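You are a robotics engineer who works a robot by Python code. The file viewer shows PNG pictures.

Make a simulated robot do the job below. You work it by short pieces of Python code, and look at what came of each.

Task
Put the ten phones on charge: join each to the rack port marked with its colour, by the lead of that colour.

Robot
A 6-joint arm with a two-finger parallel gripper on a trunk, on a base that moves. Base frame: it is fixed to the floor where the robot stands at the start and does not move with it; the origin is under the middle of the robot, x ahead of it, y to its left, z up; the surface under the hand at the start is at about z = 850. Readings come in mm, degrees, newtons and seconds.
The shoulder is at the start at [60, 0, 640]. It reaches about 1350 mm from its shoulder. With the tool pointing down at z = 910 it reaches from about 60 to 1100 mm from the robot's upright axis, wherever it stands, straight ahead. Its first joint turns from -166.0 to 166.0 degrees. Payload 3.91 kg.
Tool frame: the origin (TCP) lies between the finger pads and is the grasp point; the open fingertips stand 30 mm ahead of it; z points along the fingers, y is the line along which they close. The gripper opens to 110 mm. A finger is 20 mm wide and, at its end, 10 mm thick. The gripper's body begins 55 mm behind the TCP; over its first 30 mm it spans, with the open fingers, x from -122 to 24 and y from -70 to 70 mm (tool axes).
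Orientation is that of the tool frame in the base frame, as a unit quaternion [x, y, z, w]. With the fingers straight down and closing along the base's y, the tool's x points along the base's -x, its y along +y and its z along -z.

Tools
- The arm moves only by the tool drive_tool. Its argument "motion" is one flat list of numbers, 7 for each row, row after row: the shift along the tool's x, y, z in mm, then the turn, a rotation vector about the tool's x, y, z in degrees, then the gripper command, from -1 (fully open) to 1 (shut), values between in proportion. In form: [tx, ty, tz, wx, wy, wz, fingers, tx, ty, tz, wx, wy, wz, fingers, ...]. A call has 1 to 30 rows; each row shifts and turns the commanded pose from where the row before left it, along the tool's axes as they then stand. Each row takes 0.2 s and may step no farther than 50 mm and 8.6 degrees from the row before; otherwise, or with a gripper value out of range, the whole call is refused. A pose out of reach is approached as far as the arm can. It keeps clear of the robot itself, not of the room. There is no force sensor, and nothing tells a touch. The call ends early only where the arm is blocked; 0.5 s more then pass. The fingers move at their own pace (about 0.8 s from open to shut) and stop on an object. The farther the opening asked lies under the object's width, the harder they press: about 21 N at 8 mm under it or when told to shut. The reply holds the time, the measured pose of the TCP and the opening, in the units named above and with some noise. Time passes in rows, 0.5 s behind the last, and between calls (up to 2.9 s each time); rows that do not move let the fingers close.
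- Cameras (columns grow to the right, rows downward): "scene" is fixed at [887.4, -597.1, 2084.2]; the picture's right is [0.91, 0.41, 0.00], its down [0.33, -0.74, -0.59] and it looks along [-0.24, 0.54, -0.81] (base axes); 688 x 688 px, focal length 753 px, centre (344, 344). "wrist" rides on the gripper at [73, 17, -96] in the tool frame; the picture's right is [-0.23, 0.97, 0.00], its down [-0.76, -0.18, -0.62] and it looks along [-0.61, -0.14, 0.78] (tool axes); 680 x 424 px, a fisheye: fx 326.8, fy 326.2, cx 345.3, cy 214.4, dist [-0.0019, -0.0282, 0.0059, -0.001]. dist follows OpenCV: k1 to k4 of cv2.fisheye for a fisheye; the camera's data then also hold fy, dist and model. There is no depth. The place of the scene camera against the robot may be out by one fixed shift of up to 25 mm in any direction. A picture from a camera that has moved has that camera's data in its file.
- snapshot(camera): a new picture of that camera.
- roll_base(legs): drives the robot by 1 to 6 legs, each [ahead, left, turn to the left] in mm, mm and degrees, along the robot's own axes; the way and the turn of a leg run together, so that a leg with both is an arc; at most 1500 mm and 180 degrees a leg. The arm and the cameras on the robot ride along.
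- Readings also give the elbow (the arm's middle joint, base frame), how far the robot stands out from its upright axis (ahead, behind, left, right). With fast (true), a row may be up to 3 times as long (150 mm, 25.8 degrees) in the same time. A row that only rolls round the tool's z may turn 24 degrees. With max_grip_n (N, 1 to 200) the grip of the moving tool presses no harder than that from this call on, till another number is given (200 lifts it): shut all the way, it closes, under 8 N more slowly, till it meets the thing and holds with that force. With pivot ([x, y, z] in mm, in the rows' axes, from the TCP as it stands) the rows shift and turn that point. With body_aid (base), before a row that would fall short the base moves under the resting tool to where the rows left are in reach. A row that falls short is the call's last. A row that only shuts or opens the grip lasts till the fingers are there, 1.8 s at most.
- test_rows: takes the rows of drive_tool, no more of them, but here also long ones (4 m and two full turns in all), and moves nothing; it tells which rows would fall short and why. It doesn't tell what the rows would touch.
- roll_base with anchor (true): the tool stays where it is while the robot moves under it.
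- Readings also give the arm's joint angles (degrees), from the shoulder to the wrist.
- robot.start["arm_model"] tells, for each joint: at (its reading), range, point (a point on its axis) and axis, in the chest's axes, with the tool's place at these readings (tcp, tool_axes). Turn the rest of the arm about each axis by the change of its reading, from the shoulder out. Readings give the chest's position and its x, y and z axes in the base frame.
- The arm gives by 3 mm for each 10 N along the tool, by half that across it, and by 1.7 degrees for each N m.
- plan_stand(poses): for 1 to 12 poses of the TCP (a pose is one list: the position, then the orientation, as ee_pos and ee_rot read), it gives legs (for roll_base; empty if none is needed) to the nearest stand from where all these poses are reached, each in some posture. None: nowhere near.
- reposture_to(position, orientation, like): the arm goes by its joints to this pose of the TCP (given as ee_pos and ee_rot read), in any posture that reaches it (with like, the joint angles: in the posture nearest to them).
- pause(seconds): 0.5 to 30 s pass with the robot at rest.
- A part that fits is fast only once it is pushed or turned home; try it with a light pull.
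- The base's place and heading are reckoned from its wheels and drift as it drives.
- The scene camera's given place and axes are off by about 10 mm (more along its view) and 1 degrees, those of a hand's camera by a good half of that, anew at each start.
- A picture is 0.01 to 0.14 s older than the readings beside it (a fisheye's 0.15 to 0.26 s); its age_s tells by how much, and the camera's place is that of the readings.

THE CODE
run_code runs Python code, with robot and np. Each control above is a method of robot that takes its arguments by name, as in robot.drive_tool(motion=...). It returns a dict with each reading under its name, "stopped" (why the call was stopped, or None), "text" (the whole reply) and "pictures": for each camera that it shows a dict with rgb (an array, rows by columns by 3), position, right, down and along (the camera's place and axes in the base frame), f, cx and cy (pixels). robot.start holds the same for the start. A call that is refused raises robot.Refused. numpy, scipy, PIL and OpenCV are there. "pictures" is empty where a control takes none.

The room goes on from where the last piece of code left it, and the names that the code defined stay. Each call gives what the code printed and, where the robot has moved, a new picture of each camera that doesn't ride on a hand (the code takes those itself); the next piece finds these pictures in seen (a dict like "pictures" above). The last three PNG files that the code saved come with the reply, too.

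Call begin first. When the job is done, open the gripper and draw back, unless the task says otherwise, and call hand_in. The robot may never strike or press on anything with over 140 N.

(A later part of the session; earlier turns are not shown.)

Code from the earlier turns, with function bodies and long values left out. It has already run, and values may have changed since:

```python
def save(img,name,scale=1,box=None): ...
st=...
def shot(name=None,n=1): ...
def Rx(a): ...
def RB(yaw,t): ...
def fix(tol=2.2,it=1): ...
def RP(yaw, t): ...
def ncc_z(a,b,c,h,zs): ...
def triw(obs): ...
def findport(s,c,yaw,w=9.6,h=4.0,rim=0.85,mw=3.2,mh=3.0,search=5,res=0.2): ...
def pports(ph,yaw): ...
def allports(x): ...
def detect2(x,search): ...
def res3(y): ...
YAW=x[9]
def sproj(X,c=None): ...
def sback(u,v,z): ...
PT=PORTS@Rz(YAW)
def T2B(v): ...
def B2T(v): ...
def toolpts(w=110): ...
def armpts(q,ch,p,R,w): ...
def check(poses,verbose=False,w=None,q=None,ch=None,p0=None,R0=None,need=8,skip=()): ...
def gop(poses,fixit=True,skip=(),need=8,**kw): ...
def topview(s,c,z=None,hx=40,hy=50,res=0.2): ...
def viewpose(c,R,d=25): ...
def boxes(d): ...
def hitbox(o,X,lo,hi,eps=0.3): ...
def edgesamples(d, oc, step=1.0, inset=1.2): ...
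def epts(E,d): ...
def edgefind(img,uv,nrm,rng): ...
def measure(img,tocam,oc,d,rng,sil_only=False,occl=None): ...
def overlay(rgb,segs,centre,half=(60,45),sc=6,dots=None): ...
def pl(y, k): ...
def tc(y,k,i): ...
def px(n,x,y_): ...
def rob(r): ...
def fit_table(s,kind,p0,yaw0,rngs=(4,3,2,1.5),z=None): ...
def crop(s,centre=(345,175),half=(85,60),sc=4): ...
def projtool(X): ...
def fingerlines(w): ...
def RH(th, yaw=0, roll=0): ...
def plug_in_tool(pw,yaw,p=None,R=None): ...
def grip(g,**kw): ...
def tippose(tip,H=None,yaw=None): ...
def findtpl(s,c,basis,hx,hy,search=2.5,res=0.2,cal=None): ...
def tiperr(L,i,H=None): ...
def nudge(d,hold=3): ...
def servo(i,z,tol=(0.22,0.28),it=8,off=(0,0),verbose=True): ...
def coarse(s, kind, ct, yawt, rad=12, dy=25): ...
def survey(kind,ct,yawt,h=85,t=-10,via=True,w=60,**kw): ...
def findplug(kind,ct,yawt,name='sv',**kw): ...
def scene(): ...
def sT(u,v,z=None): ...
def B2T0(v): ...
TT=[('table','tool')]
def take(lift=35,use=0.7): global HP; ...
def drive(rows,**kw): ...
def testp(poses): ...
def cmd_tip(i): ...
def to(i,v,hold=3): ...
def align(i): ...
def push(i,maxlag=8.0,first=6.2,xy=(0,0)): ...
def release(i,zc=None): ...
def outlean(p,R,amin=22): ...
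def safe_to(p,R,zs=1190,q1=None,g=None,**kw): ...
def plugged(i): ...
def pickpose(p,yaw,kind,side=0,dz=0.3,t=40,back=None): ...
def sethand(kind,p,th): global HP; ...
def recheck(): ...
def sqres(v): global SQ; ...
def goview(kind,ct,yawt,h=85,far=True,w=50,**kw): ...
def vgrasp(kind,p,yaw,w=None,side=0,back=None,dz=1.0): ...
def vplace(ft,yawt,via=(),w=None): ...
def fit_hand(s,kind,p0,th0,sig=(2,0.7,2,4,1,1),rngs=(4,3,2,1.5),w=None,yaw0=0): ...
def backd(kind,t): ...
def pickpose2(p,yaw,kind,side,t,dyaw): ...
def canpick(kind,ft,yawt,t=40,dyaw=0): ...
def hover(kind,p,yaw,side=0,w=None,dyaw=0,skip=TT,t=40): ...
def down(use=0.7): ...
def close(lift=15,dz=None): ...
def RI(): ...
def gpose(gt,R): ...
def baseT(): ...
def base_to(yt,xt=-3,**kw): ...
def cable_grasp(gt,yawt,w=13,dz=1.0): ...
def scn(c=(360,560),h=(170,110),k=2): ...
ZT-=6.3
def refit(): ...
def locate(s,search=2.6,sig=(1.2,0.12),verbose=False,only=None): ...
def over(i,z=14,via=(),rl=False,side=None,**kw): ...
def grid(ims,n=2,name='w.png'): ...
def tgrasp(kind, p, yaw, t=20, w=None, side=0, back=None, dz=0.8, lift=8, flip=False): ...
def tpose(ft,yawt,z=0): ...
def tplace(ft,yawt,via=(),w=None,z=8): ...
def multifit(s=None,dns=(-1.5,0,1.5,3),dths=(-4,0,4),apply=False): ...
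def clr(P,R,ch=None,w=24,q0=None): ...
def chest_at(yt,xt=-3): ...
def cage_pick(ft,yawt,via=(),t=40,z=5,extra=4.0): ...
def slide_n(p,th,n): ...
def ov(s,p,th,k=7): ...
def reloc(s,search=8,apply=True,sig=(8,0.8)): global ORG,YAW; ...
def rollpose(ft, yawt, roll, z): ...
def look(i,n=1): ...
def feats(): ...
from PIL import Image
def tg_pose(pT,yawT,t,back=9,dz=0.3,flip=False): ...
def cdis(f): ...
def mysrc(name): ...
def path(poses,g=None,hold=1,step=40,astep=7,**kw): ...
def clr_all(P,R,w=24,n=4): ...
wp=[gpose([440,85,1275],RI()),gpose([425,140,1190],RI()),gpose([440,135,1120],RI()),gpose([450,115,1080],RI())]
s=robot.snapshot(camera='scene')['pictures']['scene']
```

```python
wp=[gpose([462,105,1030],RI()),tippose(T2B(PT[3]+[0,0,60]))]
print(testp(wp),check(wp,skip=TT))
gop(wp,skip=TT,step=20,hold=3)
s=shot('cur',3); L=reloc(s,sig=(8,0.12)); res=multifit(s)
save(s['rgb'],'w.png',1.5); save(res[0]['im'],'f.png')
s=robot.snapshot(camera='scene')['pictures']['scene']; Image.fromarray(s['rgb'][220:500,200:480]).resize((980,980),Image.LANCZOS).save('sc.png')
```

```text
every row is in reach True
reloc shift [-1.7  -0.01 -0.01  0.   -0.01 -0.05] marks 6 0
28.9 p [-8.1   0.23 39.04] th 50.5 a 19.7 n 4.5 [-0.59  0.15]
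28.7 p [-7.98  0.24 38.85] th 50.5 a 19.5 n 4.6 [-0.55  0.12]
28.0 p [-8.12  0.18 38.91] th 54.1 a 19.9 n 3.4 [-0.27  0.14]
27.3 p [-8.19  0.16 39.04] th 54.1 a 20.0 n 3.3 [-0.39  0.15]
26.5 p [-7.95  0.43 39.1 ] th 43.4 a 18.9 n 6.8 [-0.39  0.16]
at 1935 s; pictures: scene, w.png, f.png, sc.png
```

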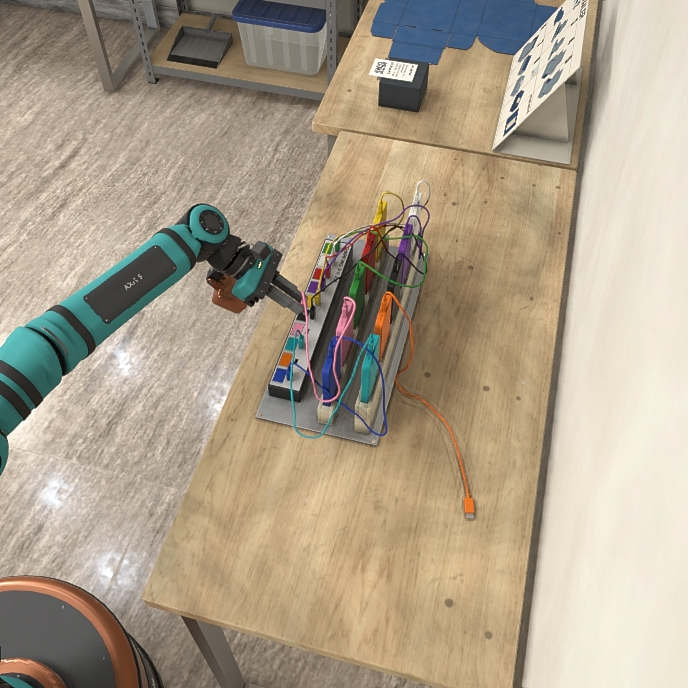

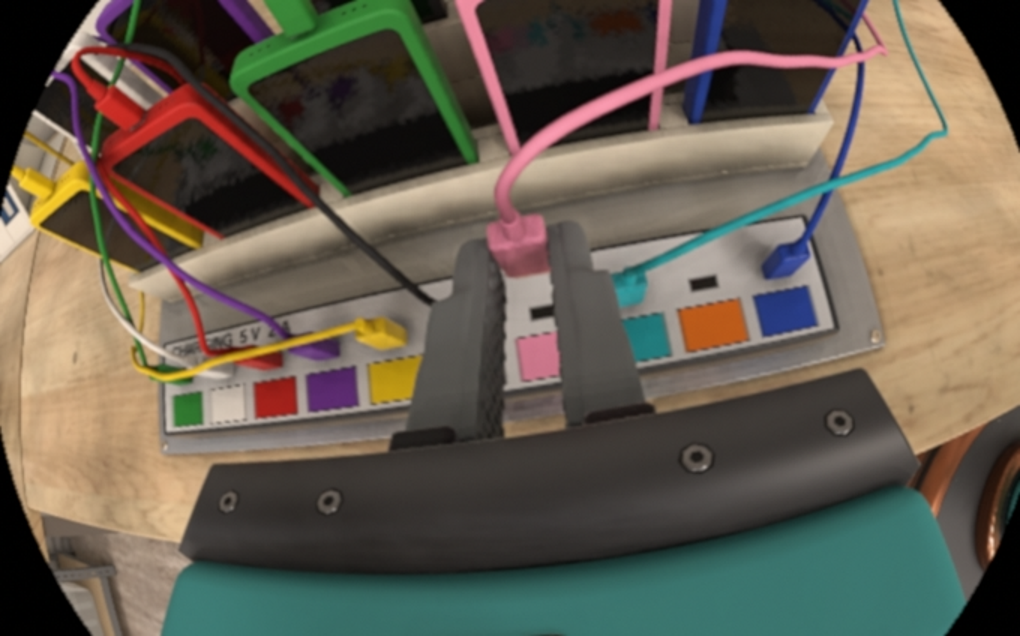

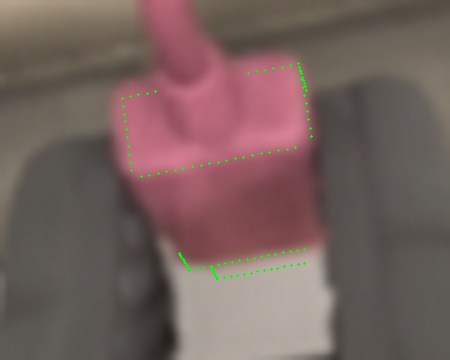

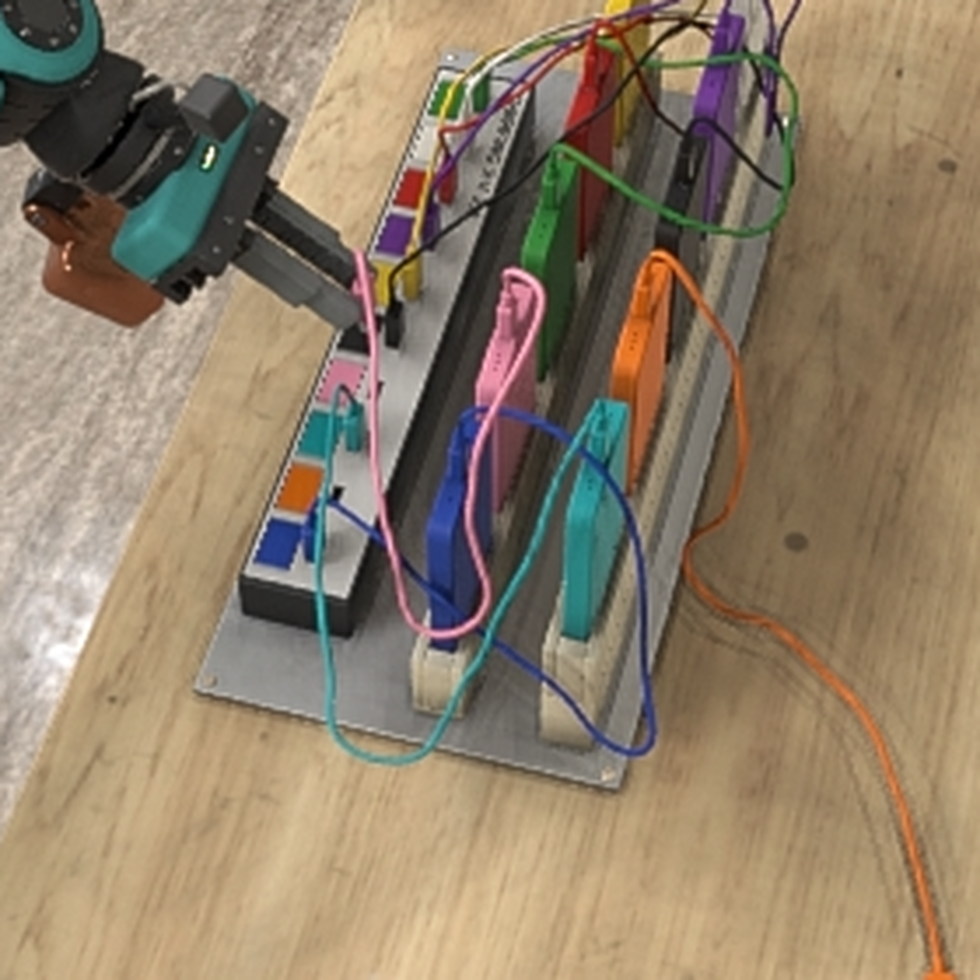

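```python
sethand('A',[-8.08,0,39.0],52.0)
ims=over(3)
save(ims[0],'f.png'); save(ims[1],'w.png',1.5)
```

```text
aligned [ 0.93 -0.63  1.44] sd [0.06 0.09 0.12] marks 6 0 scatter [0.42 0.31 0.45] rot [-0.01 -0.08 -0.11]
['slot1', 'sq0', 'sq1', 'sq5', 'sq6', 'sq7']
at 1940 s; pictures: scene, f.png, w.png
```

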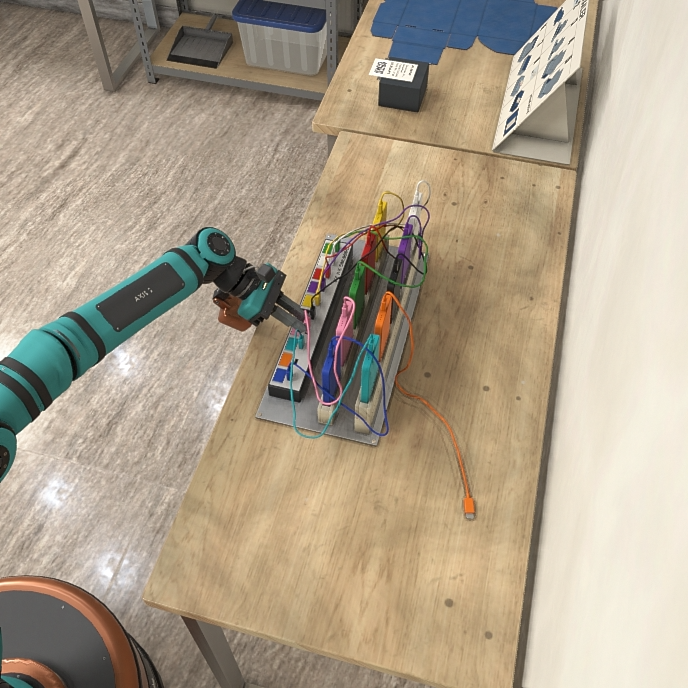

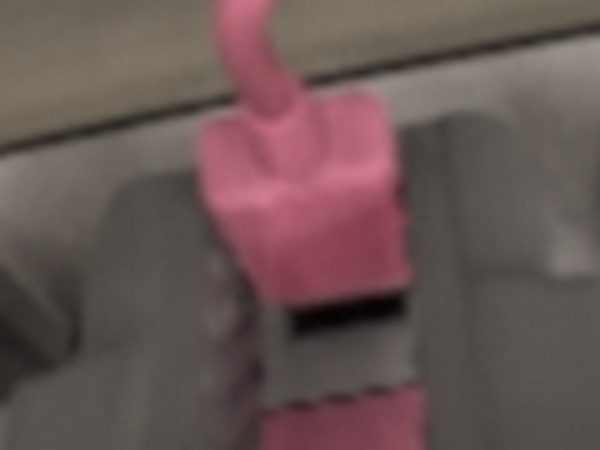

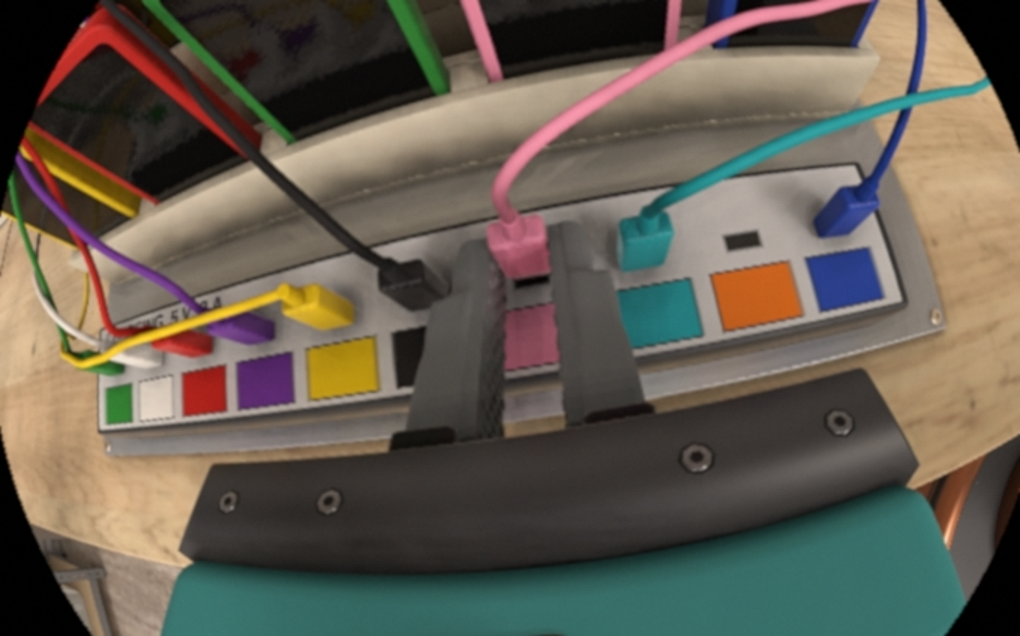

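```python
ok=push(3)
s=shot('cur'); grid([crop(s,(345,170),(68,45),5)],1,'f.png'); print(ok,st.e)
```

```text
seated 0.8:(0.8 -0.2 -0.4) -0.7:(0.1 -0.5 -1.1) -2.2:(0.2 -0.6 -1.1) -3.7:(0.1 -0.8 -2.4) -5.2:(0.1 -0.8 -3.0) -7.2:(0.2 -0.6 -4.1) -9.2:(0.1 -0.4 -5.4) -11.2:(0.1 -0.4 -8.5) -13.2:(0.1 -0.4 -9.3) -15.2:(0.1 -0.4 -9.8) -17.2:(0.2 -0.3 -9.9)
True [ 0.16 -0.29 -9.95]
at 1950 s; pictures: scene, f.png
```

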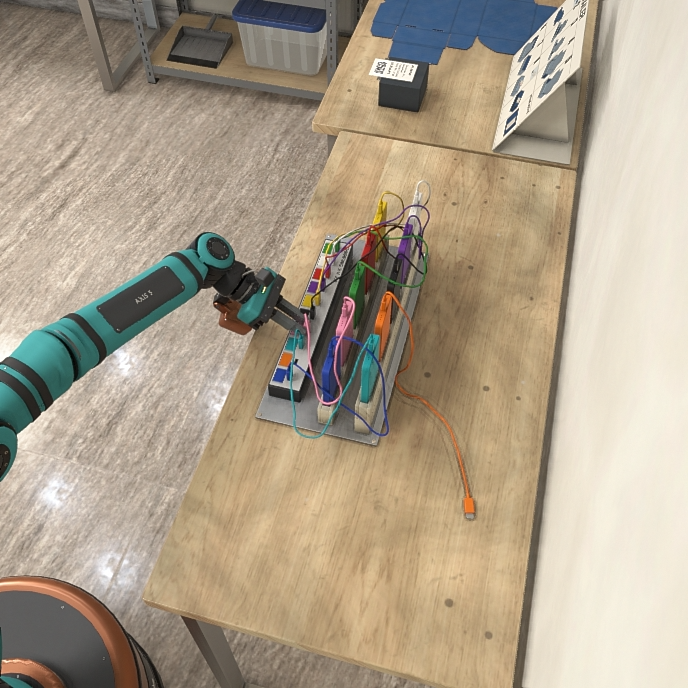

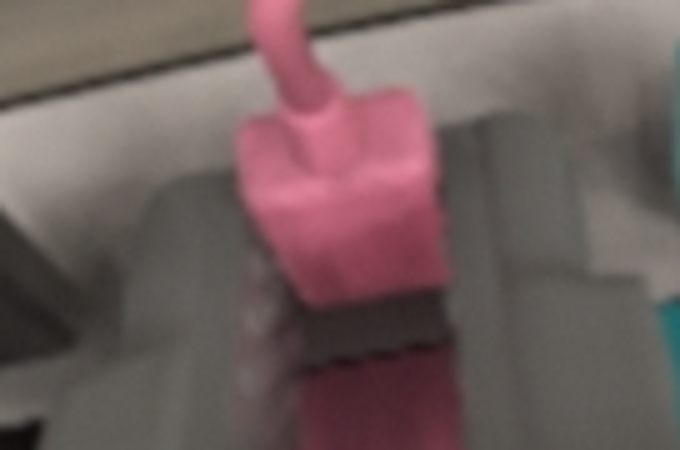

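```python
ims=release(3); plugged(3)
save(ims[0],'f.png'); save(ims[1],'w.png',1.5)
po=sT(469,508); print(po)
for yw in (-90,-80,-70,-60):
    print(yw,clr_all(*pickpose2(T2B([834,-178,ZT+3.65]),YAW+yw,'A',0,40,0),n=3))
```

```text
[ 828.73 -164.98  854.8 ]
-90 (3, [(-4, 'table', 'upper', [304.0, -459.0, 900.0]), (20, 'arcs3', 'fore', [694.0, -133.0, 1030.0]), (36, 'wall', 'tool', [904.0, -131.0, 938.0])])
-80 (10, [(4, 'arcs3', 'fore', [695.0, -114.0, 1039.0]), (21, 'table', 'upper', [288.0, -466.0, 919.0]), (40, 'far', 'fore', [667.0, -138.0, 1039.0])])
-70 (18, [(-6, 'arcs3', 'fore', [696.0, -99.0, 1043.0]), (28, 'far', 'fore', [669.0, -123.0, 1045.0]), (33, 'table', 'cam', [799.0, -33.0, 907.0])])
-60 (25, [(-10, 'arcs3', 'fore', [699.0, -87.0, 1044.0]), (21, 'far', 'fore', [672.0, -111.0, 1048.0]), (33, 'table', 'cam', [775.0, -42.0, 907.0])])
at 1954 s; pictures: scene, f.png, w.png
```

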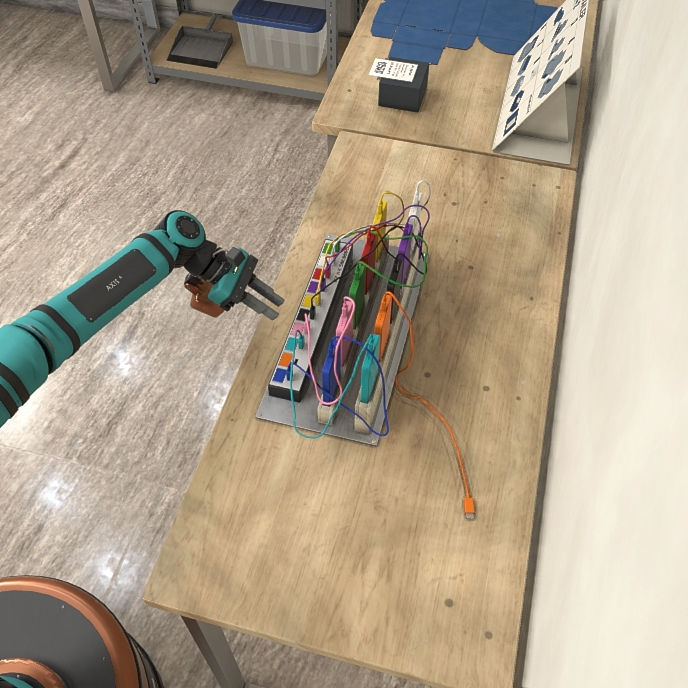

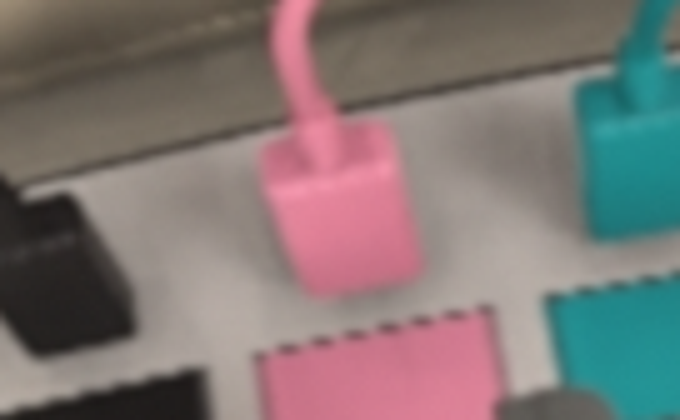

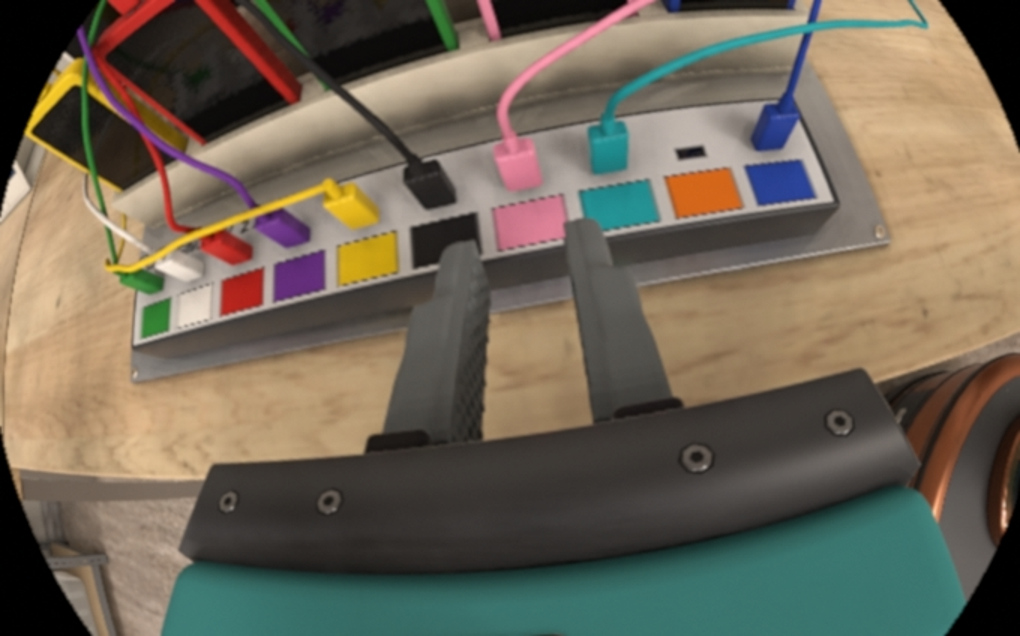

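```python
for ft in [(834,-178),(830,-215),(830,-240),(845,-235),(810,-245)]:
    for yw in (-78,-72,-66,-60):
        m,cl=clr_all(*pickpose2(T2B([ft[0],ft[1],ZT+3.65]),YAW+yw,'A',0,40,0),n=3)
        print(ft,yw,m,[(c_[0],c_[1],c_[2]) for c_ in cl])
for t in (-15,0,10,20,28):
    print(t,clr_all(*tg_pose((834,-178),-70,t),n=3))
```

```text
(834, -178) -78 12 [(2, 'arcs3', 'fore'), (25, 'table', 'upper'), (38, 'far', 'fore')]
(834, -178) -72 16 [(-3, 'arcs3', 'fore'), (30, 'far', 'fore'), (33, 'table', 'cam')]
(834, -178) -66 21 [(-10, 'arcs3', 'fore'), (27, 'far', 'fore'), (33, 'table', 'cam')]
(834, -178) -60 25 [(-10, 'arcs3', 'fore'), (21, 'far', 'fore'), (33, 'table', 'cam')]
(830, -215) -78 15 [(24, 'arcs3', 'fore'), (33, 'table', 'cam'), (51, 'wall', 'tool')]
(830, -215) -72 19 [(19, 'arcs3', 'fore'), (33, 'table', 'cam'), (53, 'far', 'fore')]
(830, -215) -66 24 [(14, 'arcs3', 'fore'), (33, 'table', 'cam'), (47, 'far', 'fore')]
(830, -215) -60 28 [(10, 'arcs3', 'fore'), (33, 'table', 'cam'), (45, 'far', 'fore')]
(830, -240) -78 17 [(33, 'table', 'cam'), (42, 'arcs3', 'fore'), (51, 'wall', 'tool')]
(830, -240) -72 21 [(33, 'table', 'cam'), (36, 'arcs3', 'fore'), (58, 'wall', 'tool')]
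(830, -240) -66 25 [(31, 'arcs3', 'fore'), (33, 'table', 'cam'), (65, 'wall', 'tool')]
(830, -240) -60 30 [(24, 'arcs3', 'wrist'), (33, 'table', 'cam'), (61, 'far', 'fore')]
(845, -235) -78 16 [(33, 'table', 'cam'), (36, 'wall', 'tool'), (46, 'arcs3', 'fore')]
(845, -235) -72 20 [(33, 'table', 'cam'), (41, 'arcs3', 'fore'), (43, 'wall', 'tool')]
(845, -235) -66 25 [(33, 'table', 'cam'), (36, 'arcs3', 'fore'), (50, 'wall', 'tool')]
(845, -235) -60 29 [(33, 'arcs3', 'fore'), (33, 'table', 'cam'), (51, 'wall', 'tool')]
(810, -245) -78 18 [(33, 'table', 'cam'), (34, 'arcs3', 'fore'), (68, 'far', 'fore')]
(810, -245) -72 22 [(28, 'arcs3', 'fore'), (33, 'table', 'cam'), (62, 'far', 'fore')]
(810, -245) -66 26 [(18, 'arcs3', 'wrist'), (33, 'table', 'cam'), (56, 'far', 'fore')]
(810, -245) -60 30 [(6, 'arcs3', 'wrist'), (33, 'table', 'cam'), (47, 'far', 'wrist')]
-15 (35, [(20, 'wall', 'tool', [920.0, -312.0, 996.0]), (88, 'table', 'flange', [842.0, -201.0, 979.0]), (159, 'arcs3', 'cam', [834.0, -128.0, 994.0])])
0 (32, [(34, 'wall', 'tool', [906.0, -272.0, 936.0]), (81, 'table', 'upper', [249.0, -542.0, 928.0]), (124, 'arcs3', 'wrist', [817.0, -149.0, 1086.0])])
10 (29, [(40, 'wall', 'tool', [900.0, -257.0, 958.0]), (73, 'table', 'upper', [249.0, -530.0, 923.0]), (89, 'arcs3', 'fore', [727.0, -194.0, 1087.0])])
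20 (25, [(46, 'wall', 'tool', [894.0, -139.0, 943.0]), (55, 'arcs3', 'fore', [716.0, -161.0, 1078.0]), (64, 'table', 'upper', [272.0, -500.0, 952.0])])
28 (22, [(29, 'arcs3', 'fore', [708.0, -135.0, 1067.0]), (50, 'wall', 'tool', [890.0, -128.0, 942.0]), (56, 'table', 'upper', [272.0, -490.0, 946.0])])
at 1954 s; pictures: none, as the robot has not moved
```

```python
P,R=tg_pose((834,-178),-70,20)
wp=[gpose([390,95,1050],RB(YAW,50)),gpose([440,50,1160],RB(YAW,50)),gpose([560,-90,1180],RB(YAW-8,32)),gpose([660,-170,1120],RP(YAW+130,0)),gpose([715,-195,1070],RP(YAW+60,8)),gpose([760,-210,1010],RP(YAW-10,14)),(P+[0,0,95],R),(P+[0,0,55],R)]
print(testp(wp),check(wp,skip=TT))
gop(wp,skip=TT,hold=3)
pk,yk,im=findplug('A',(829,-165),-70,rad=20,dy=40)
s=shot('cur'); save(s['rgb'],'w.png',1.5); save(im,'f.png')
```

```text
every row is in reach True
plug A front T [ 831.48 -172.82  854.45] yawT -76.5 coarse [ 832.37 -173.86  856.27] -74 77
at 1966 s; pictures: scene, w.png, f.png
```

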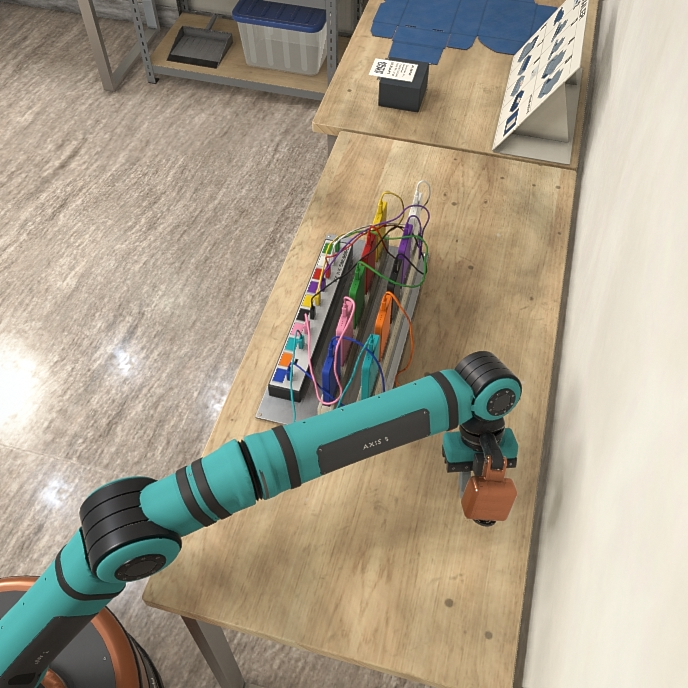

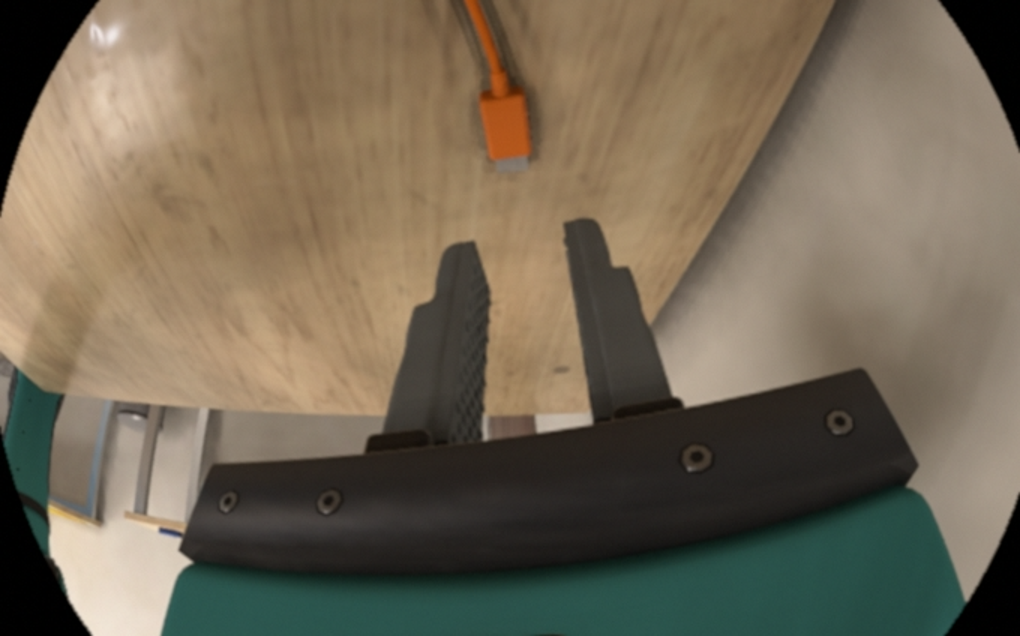

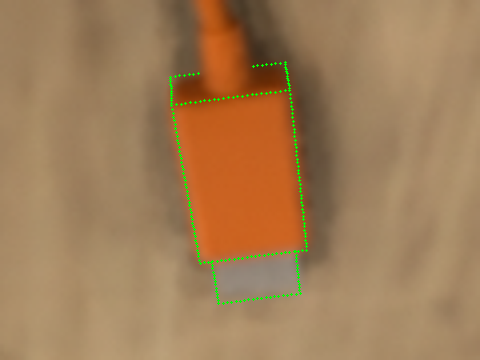

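```python
ims=tgrasp('A',pk,yk,t=20,back=12,dz=0.6,lift=8)
grid(ims,2,'g.png')
pk,yk,im=tplace((833,-240),-72,z=10)
save(im,'f.png')
for dy in (0,-6): print(dy,clr_all(*pickpose2(pk,yk,'A',0,40,dy),n=3))
```

```text
opening 15.2
plug A front T [ 831.04 -242.45  854.45] yawT -73.3 coarse [ 831.28 -243.77  856.27] -72 87
0 (20, [(33, 'table', 'cam', [805.0, -96.0, 907.0]), (40, 'arcs3', 'fore', [728.0, -133.0, 1045.0]), (55, 'wall', 'tool', [885.0, -177.0, 938.0])])
-6 (16, [(33, 'table', 'cam', [819.0, -95.0, 907.0]), (46, 'arcs3', 'fore', [713.0, -152.0, 1047.0]), (51, 'wall', 'tool', [889.0, -184.0, 938.0])])
at 1976 s; pictures: scene, g.png, f.png
```

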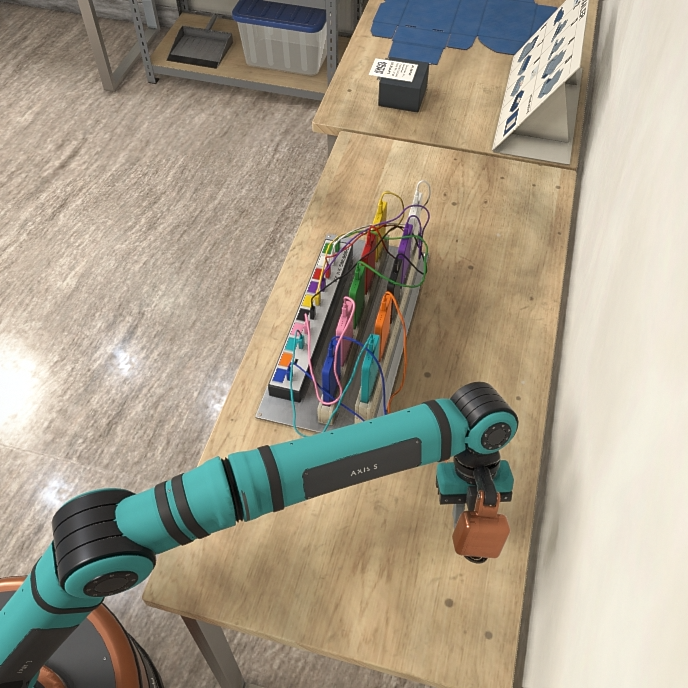

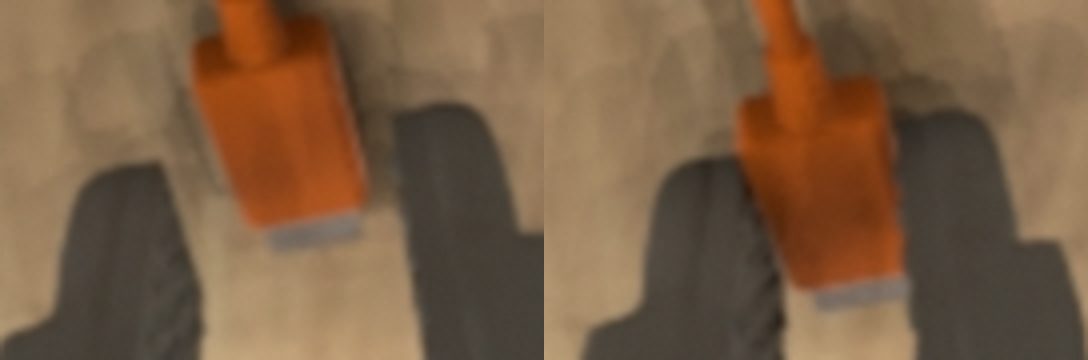

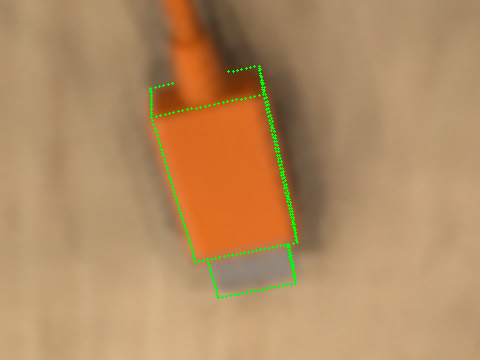

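```python
a=hover('A',pk,yk,dyaw=0)
b=down()
grid([a,b],2,'w.png')
```

```text
hover: plug seen off by [0.25 0.16 0.89] yaw 1.2 read [ 1.15 -0.22 -0.41] [-48.8, 34.8, 0.0, 64.9, -36.9, 95.9, 113.1]
before closing: gap 1.4 [-0.03  0.56  1.1   0.99  0.54 -3.61]
at 1980 s; pictures: scene, w.png
```

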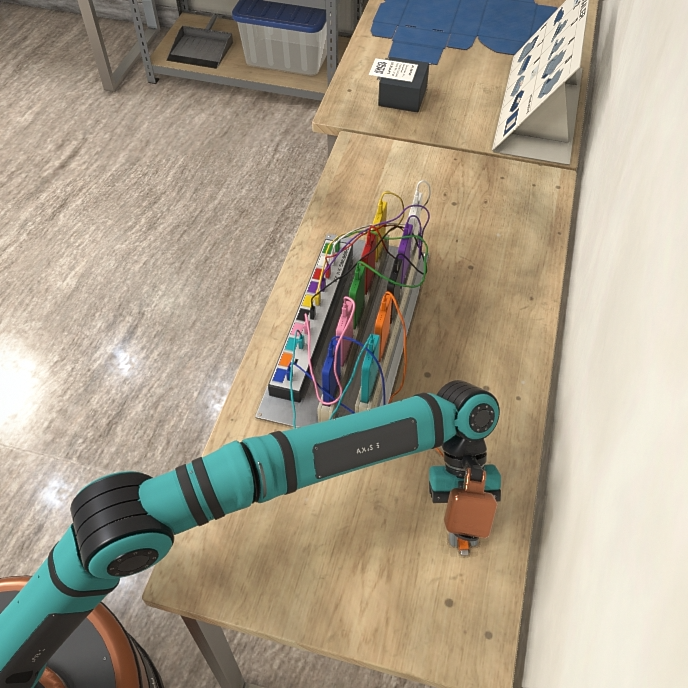

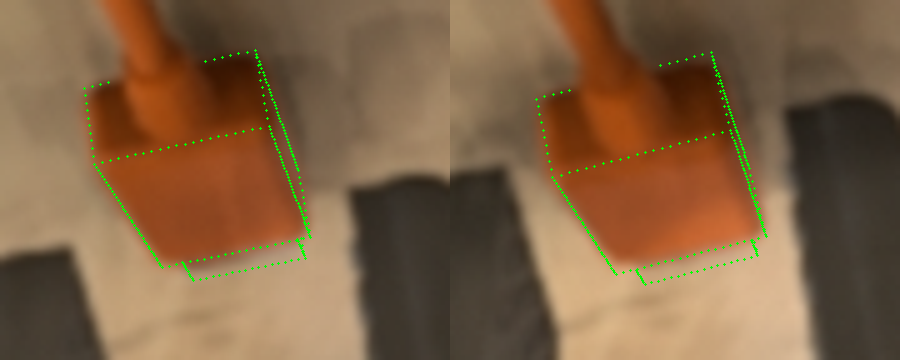

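```python
im=close(dz=2.1)
res=multifit()
grid([im,res[0]['im']],2,'w.png')
```

```text
opening 14.8 14.8 a 18.5 in hand [0.02 0.2  0.04 0.3  0.74 0.01]
27.3 p [-6.73  0.12 38.98] th 50.3 a 18.6 n 3.8 [ 0.57 -0.04]
25.7 p [-6.63 -0.02 38.76] th 50.4 a 18.4 n 3.9 [ 0.23 -0.01]
24.7 p [-5.87 -0.15 39.66] th 47.7 a 18.2 n 3.5 [ 0.01 -0.07]
24.3 p [-6.63  0.27 38.92] th 47.4 a 18.3 n 4.7 [0.4  0.02]
22.3 p [-6.56  0.14 38.73] th 48.4 a 18.2 n 4.5 [ 0.25 -0.08]
at 1983 s; pictures: scene, w.png
```

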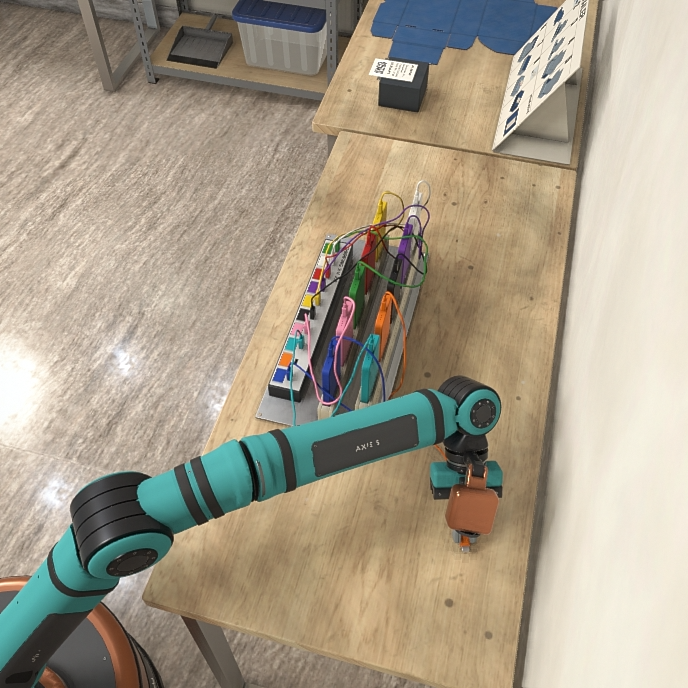

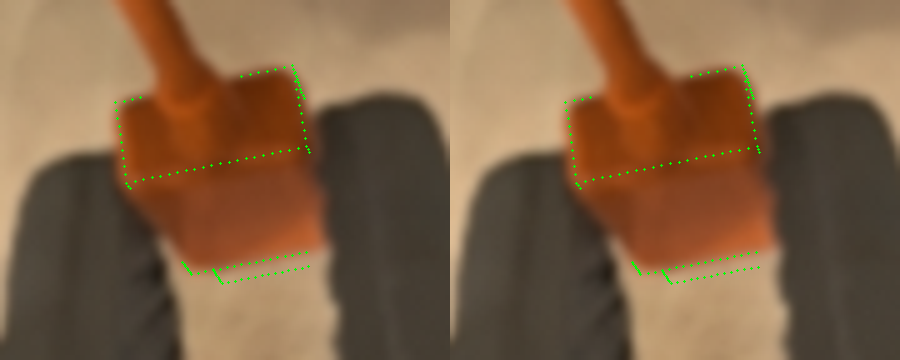

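```python
sethand('A',res[0]['p'],50.8)
wp=[gpose([820,-220,930],RP(YAW-55,28)),gpose([760,-205,1010],RP(YAW-10,14)),gpose([725,-190,1070],RP(YAW+60,8)),gpose([690,-165,1120],RP(YAW+130,0)),gpose([640,-90,1170],RB(YAW-8,32)),gpose([640,10,1200],RB(YAW,45))]
print(B2T(st.p),testp(wp),check(wp,skip=TT))
gop(wp,skip=TT,step=25,hold=3)
s=shot('cur'); save(s['rgb'],'w.png',1.5)
s=robot.snapshot(camera='scene')['pictures']['scene']; Image.fromarray(s['rgb'][200:550,230:530]).resize((900,1050),Image.LANCZOS).save('sc.png')
```

```text
[ 822.53 -213.74  895.93] every row is in reach True
at 1996 s; pictures: scene, w.png, sc.png
```

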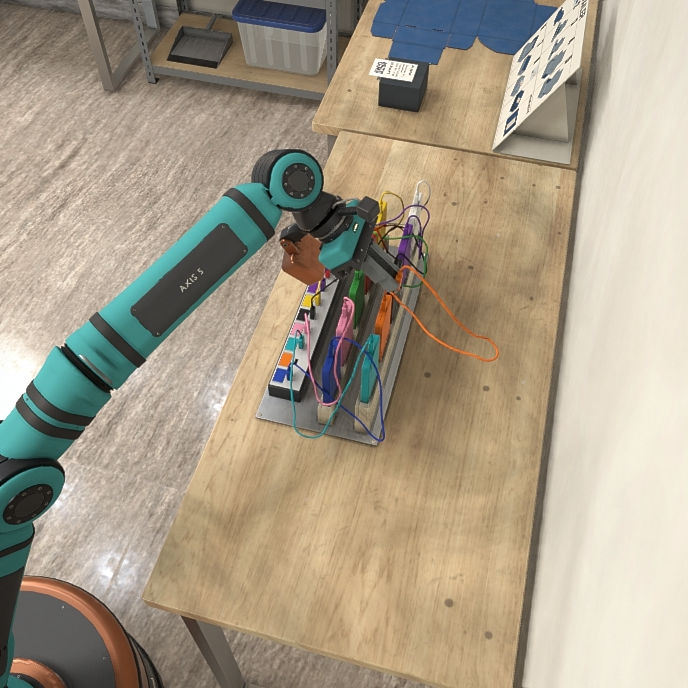

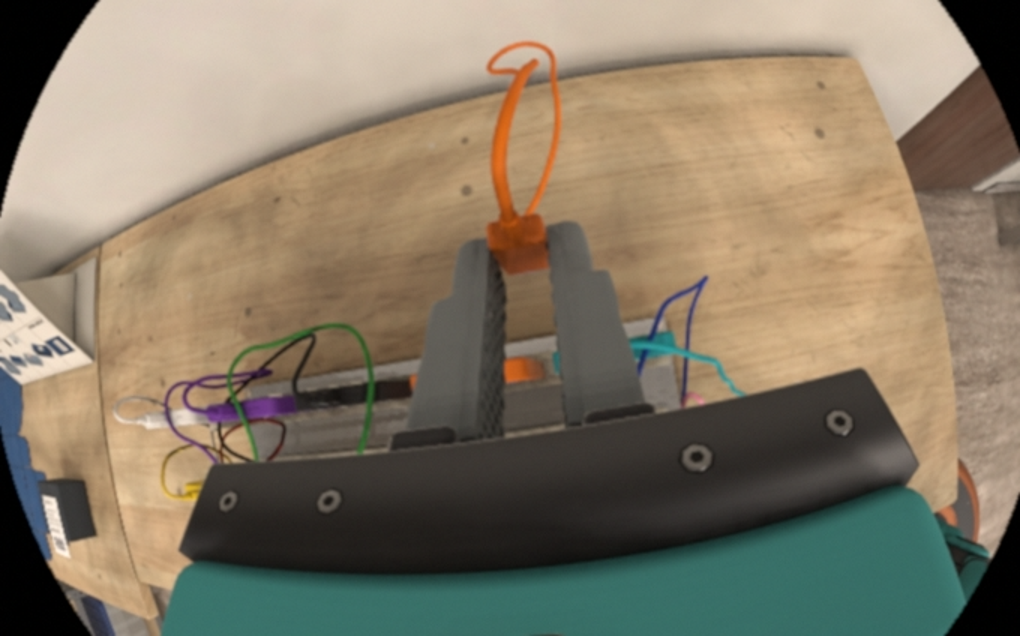

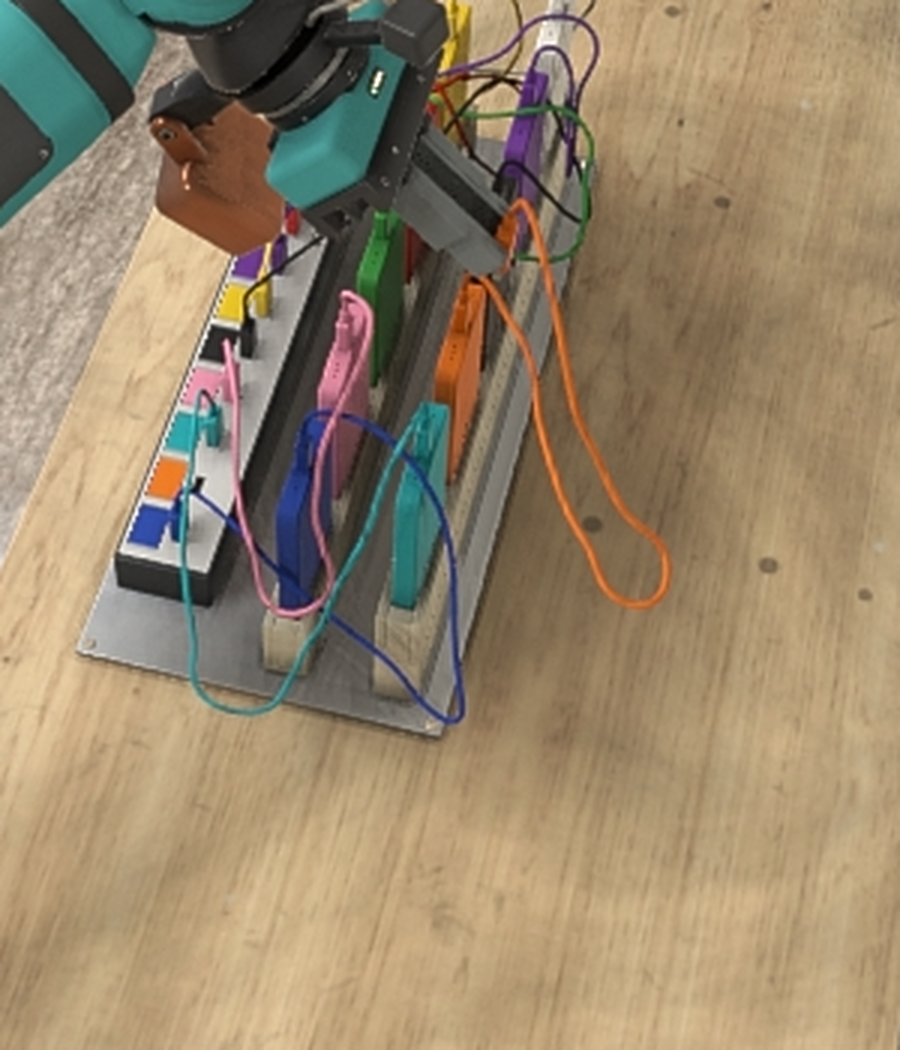

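```python
wp=[gpose([540,25,1200],RI()),gpose([440,28,1160],RI()),gpose([415,29,1060],RI()),tippose(T2B(PT[1]+[-35,0,75]))]
print(testp(wp),check(wp,skip=TT))
gop(wp,skip=TT,step=22,hold=3)
s=shot('cur',3); L=reloc(s,sig=(8,0.12)); res=multifit(s)
save(s['rgb'],'w.png',1.5); save(res[0]['im'],'f.png')
s=robot.snapshot(camera='scene')['pictures']['scene']; Image.fromarray(s['rgb'][220:500,200:480]).resize((980,980),Image.LANCZOS).save('sc.png')
```

```text
every row is in reach True
reloc shift [ 0.58  0.4   0.37 -0.02 -0.    0.06] marks 5 0
33.9 p [-6.35  0.25 38.84] th 48.0 a 18.1 n 4.4 [0.21 0.06]
33.2 p [-6.43  0.2  38.99] th 50.0 a 18.4 n 3.7 [0.44 0.09]
33.0 p [-6.45  0.17 38.97] th 50.2 a 18.4 n 3.6 [0.45 0.12]
32.7 p [-6.52  0.22 39.14] th 48.0 a 18.4 n 4.3 [0.12 0.05]
24.8 p [-6.7   0.05 39.15] th 55.0 a 18.9 n 2.1 [ 0.34 -0.24]
at 2001 s; pictures: scene, w.png, f.png, sc.png
```

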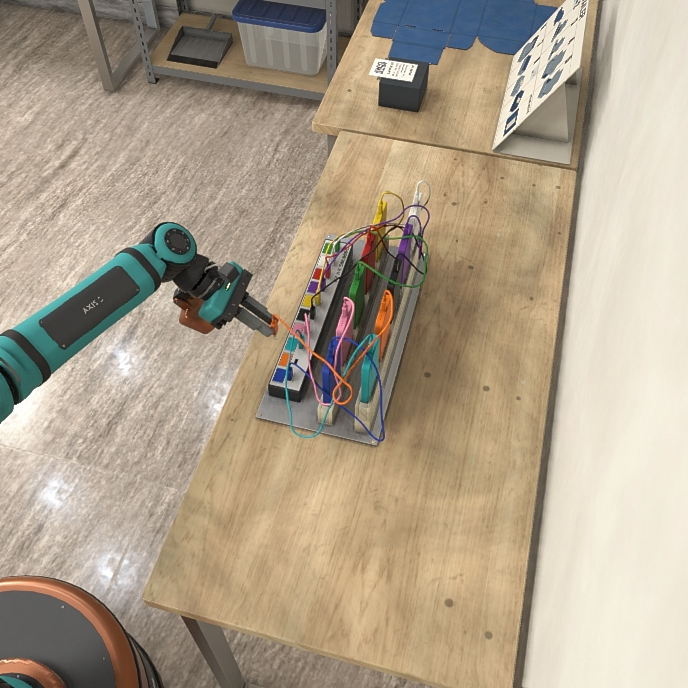

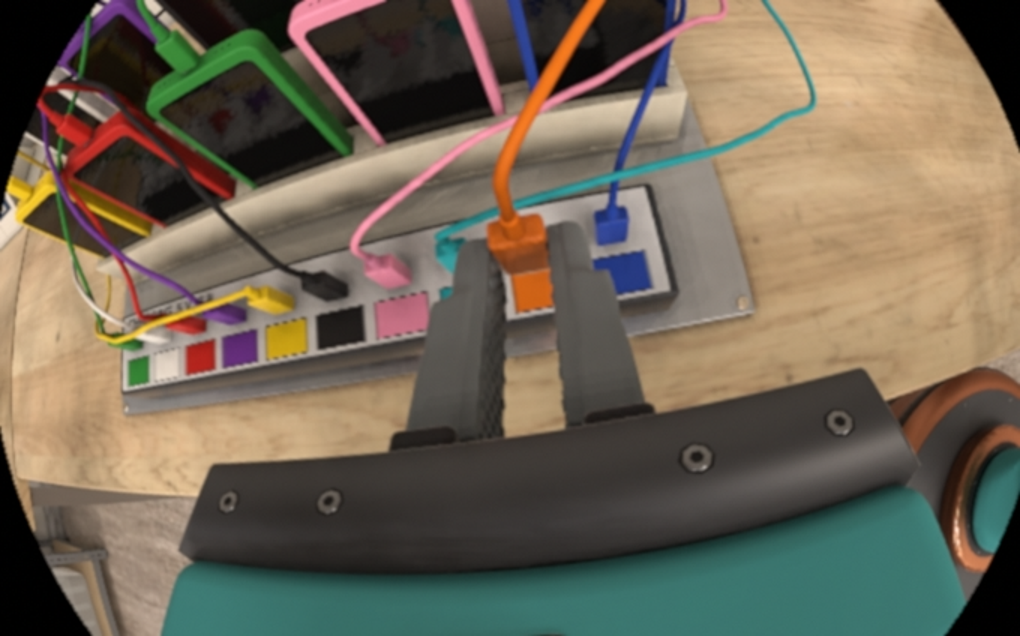

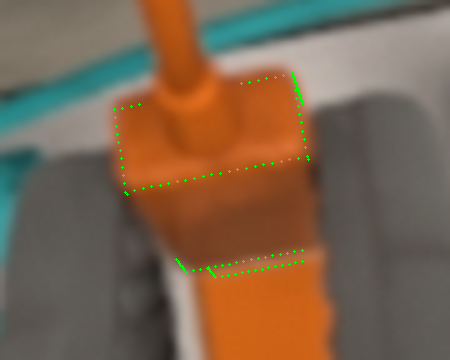

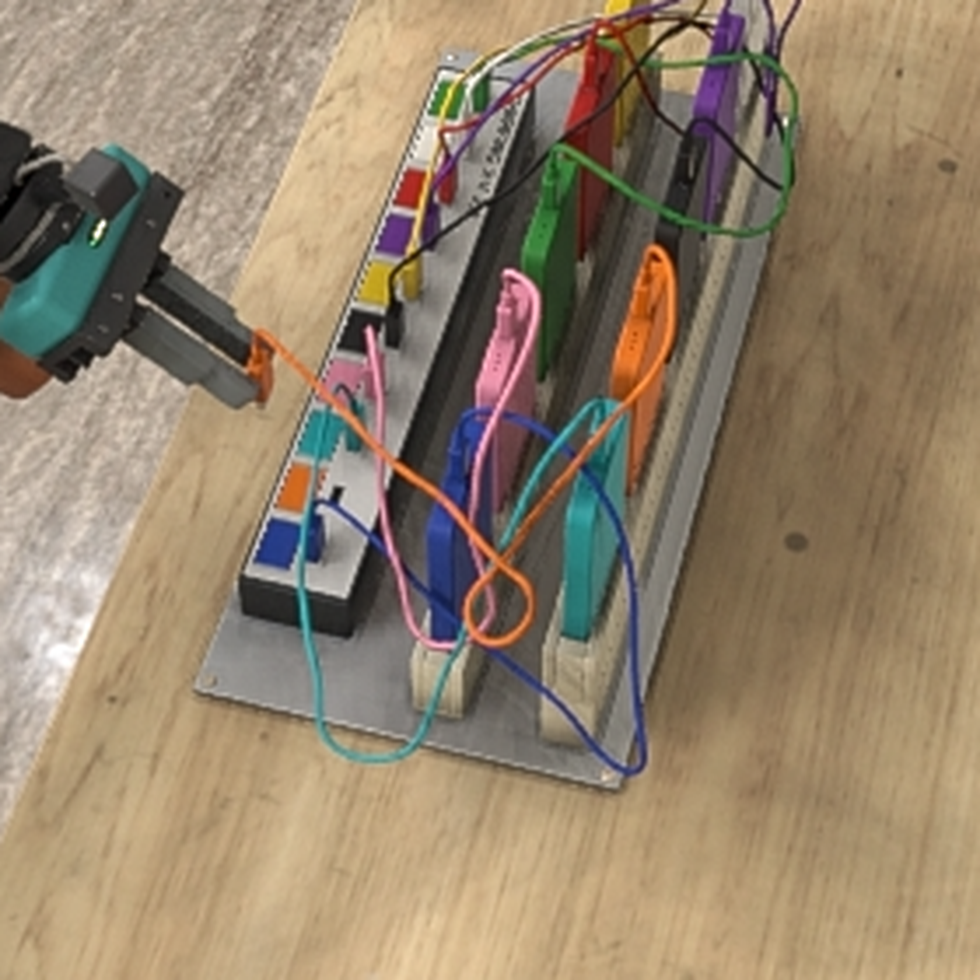

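```python
sethand('A',[-6.5,0,39.0],50.3)
st.own=1
wp=[tippose(T2B(PT[1]+[-35,0,12])),tippose(T2B(PT[1]+[-15,0,9]))]
print(testp(wp),check(wp,skip=TT))
gop(wp,skip=TT,step=12,hold=3)
s=shot('cur',3); L=reloc(s,sig=(8,0.12))
save(s['rgb'],'w.png',1.5)
s=robot.snapshot(camera='scene')['pictures']['scene']; Image.fromarray(s['rgb'][280:460,230:410]).resize((900,900),Image.LANCZOS).save('sc.png')
```

```text
every row is in reach True
reloc shift [-0.66 -0.31  1.03 -0.   -0.    0.01] marks 4 0
at 2004 s; pictures: scene, w.png, sc.png
```

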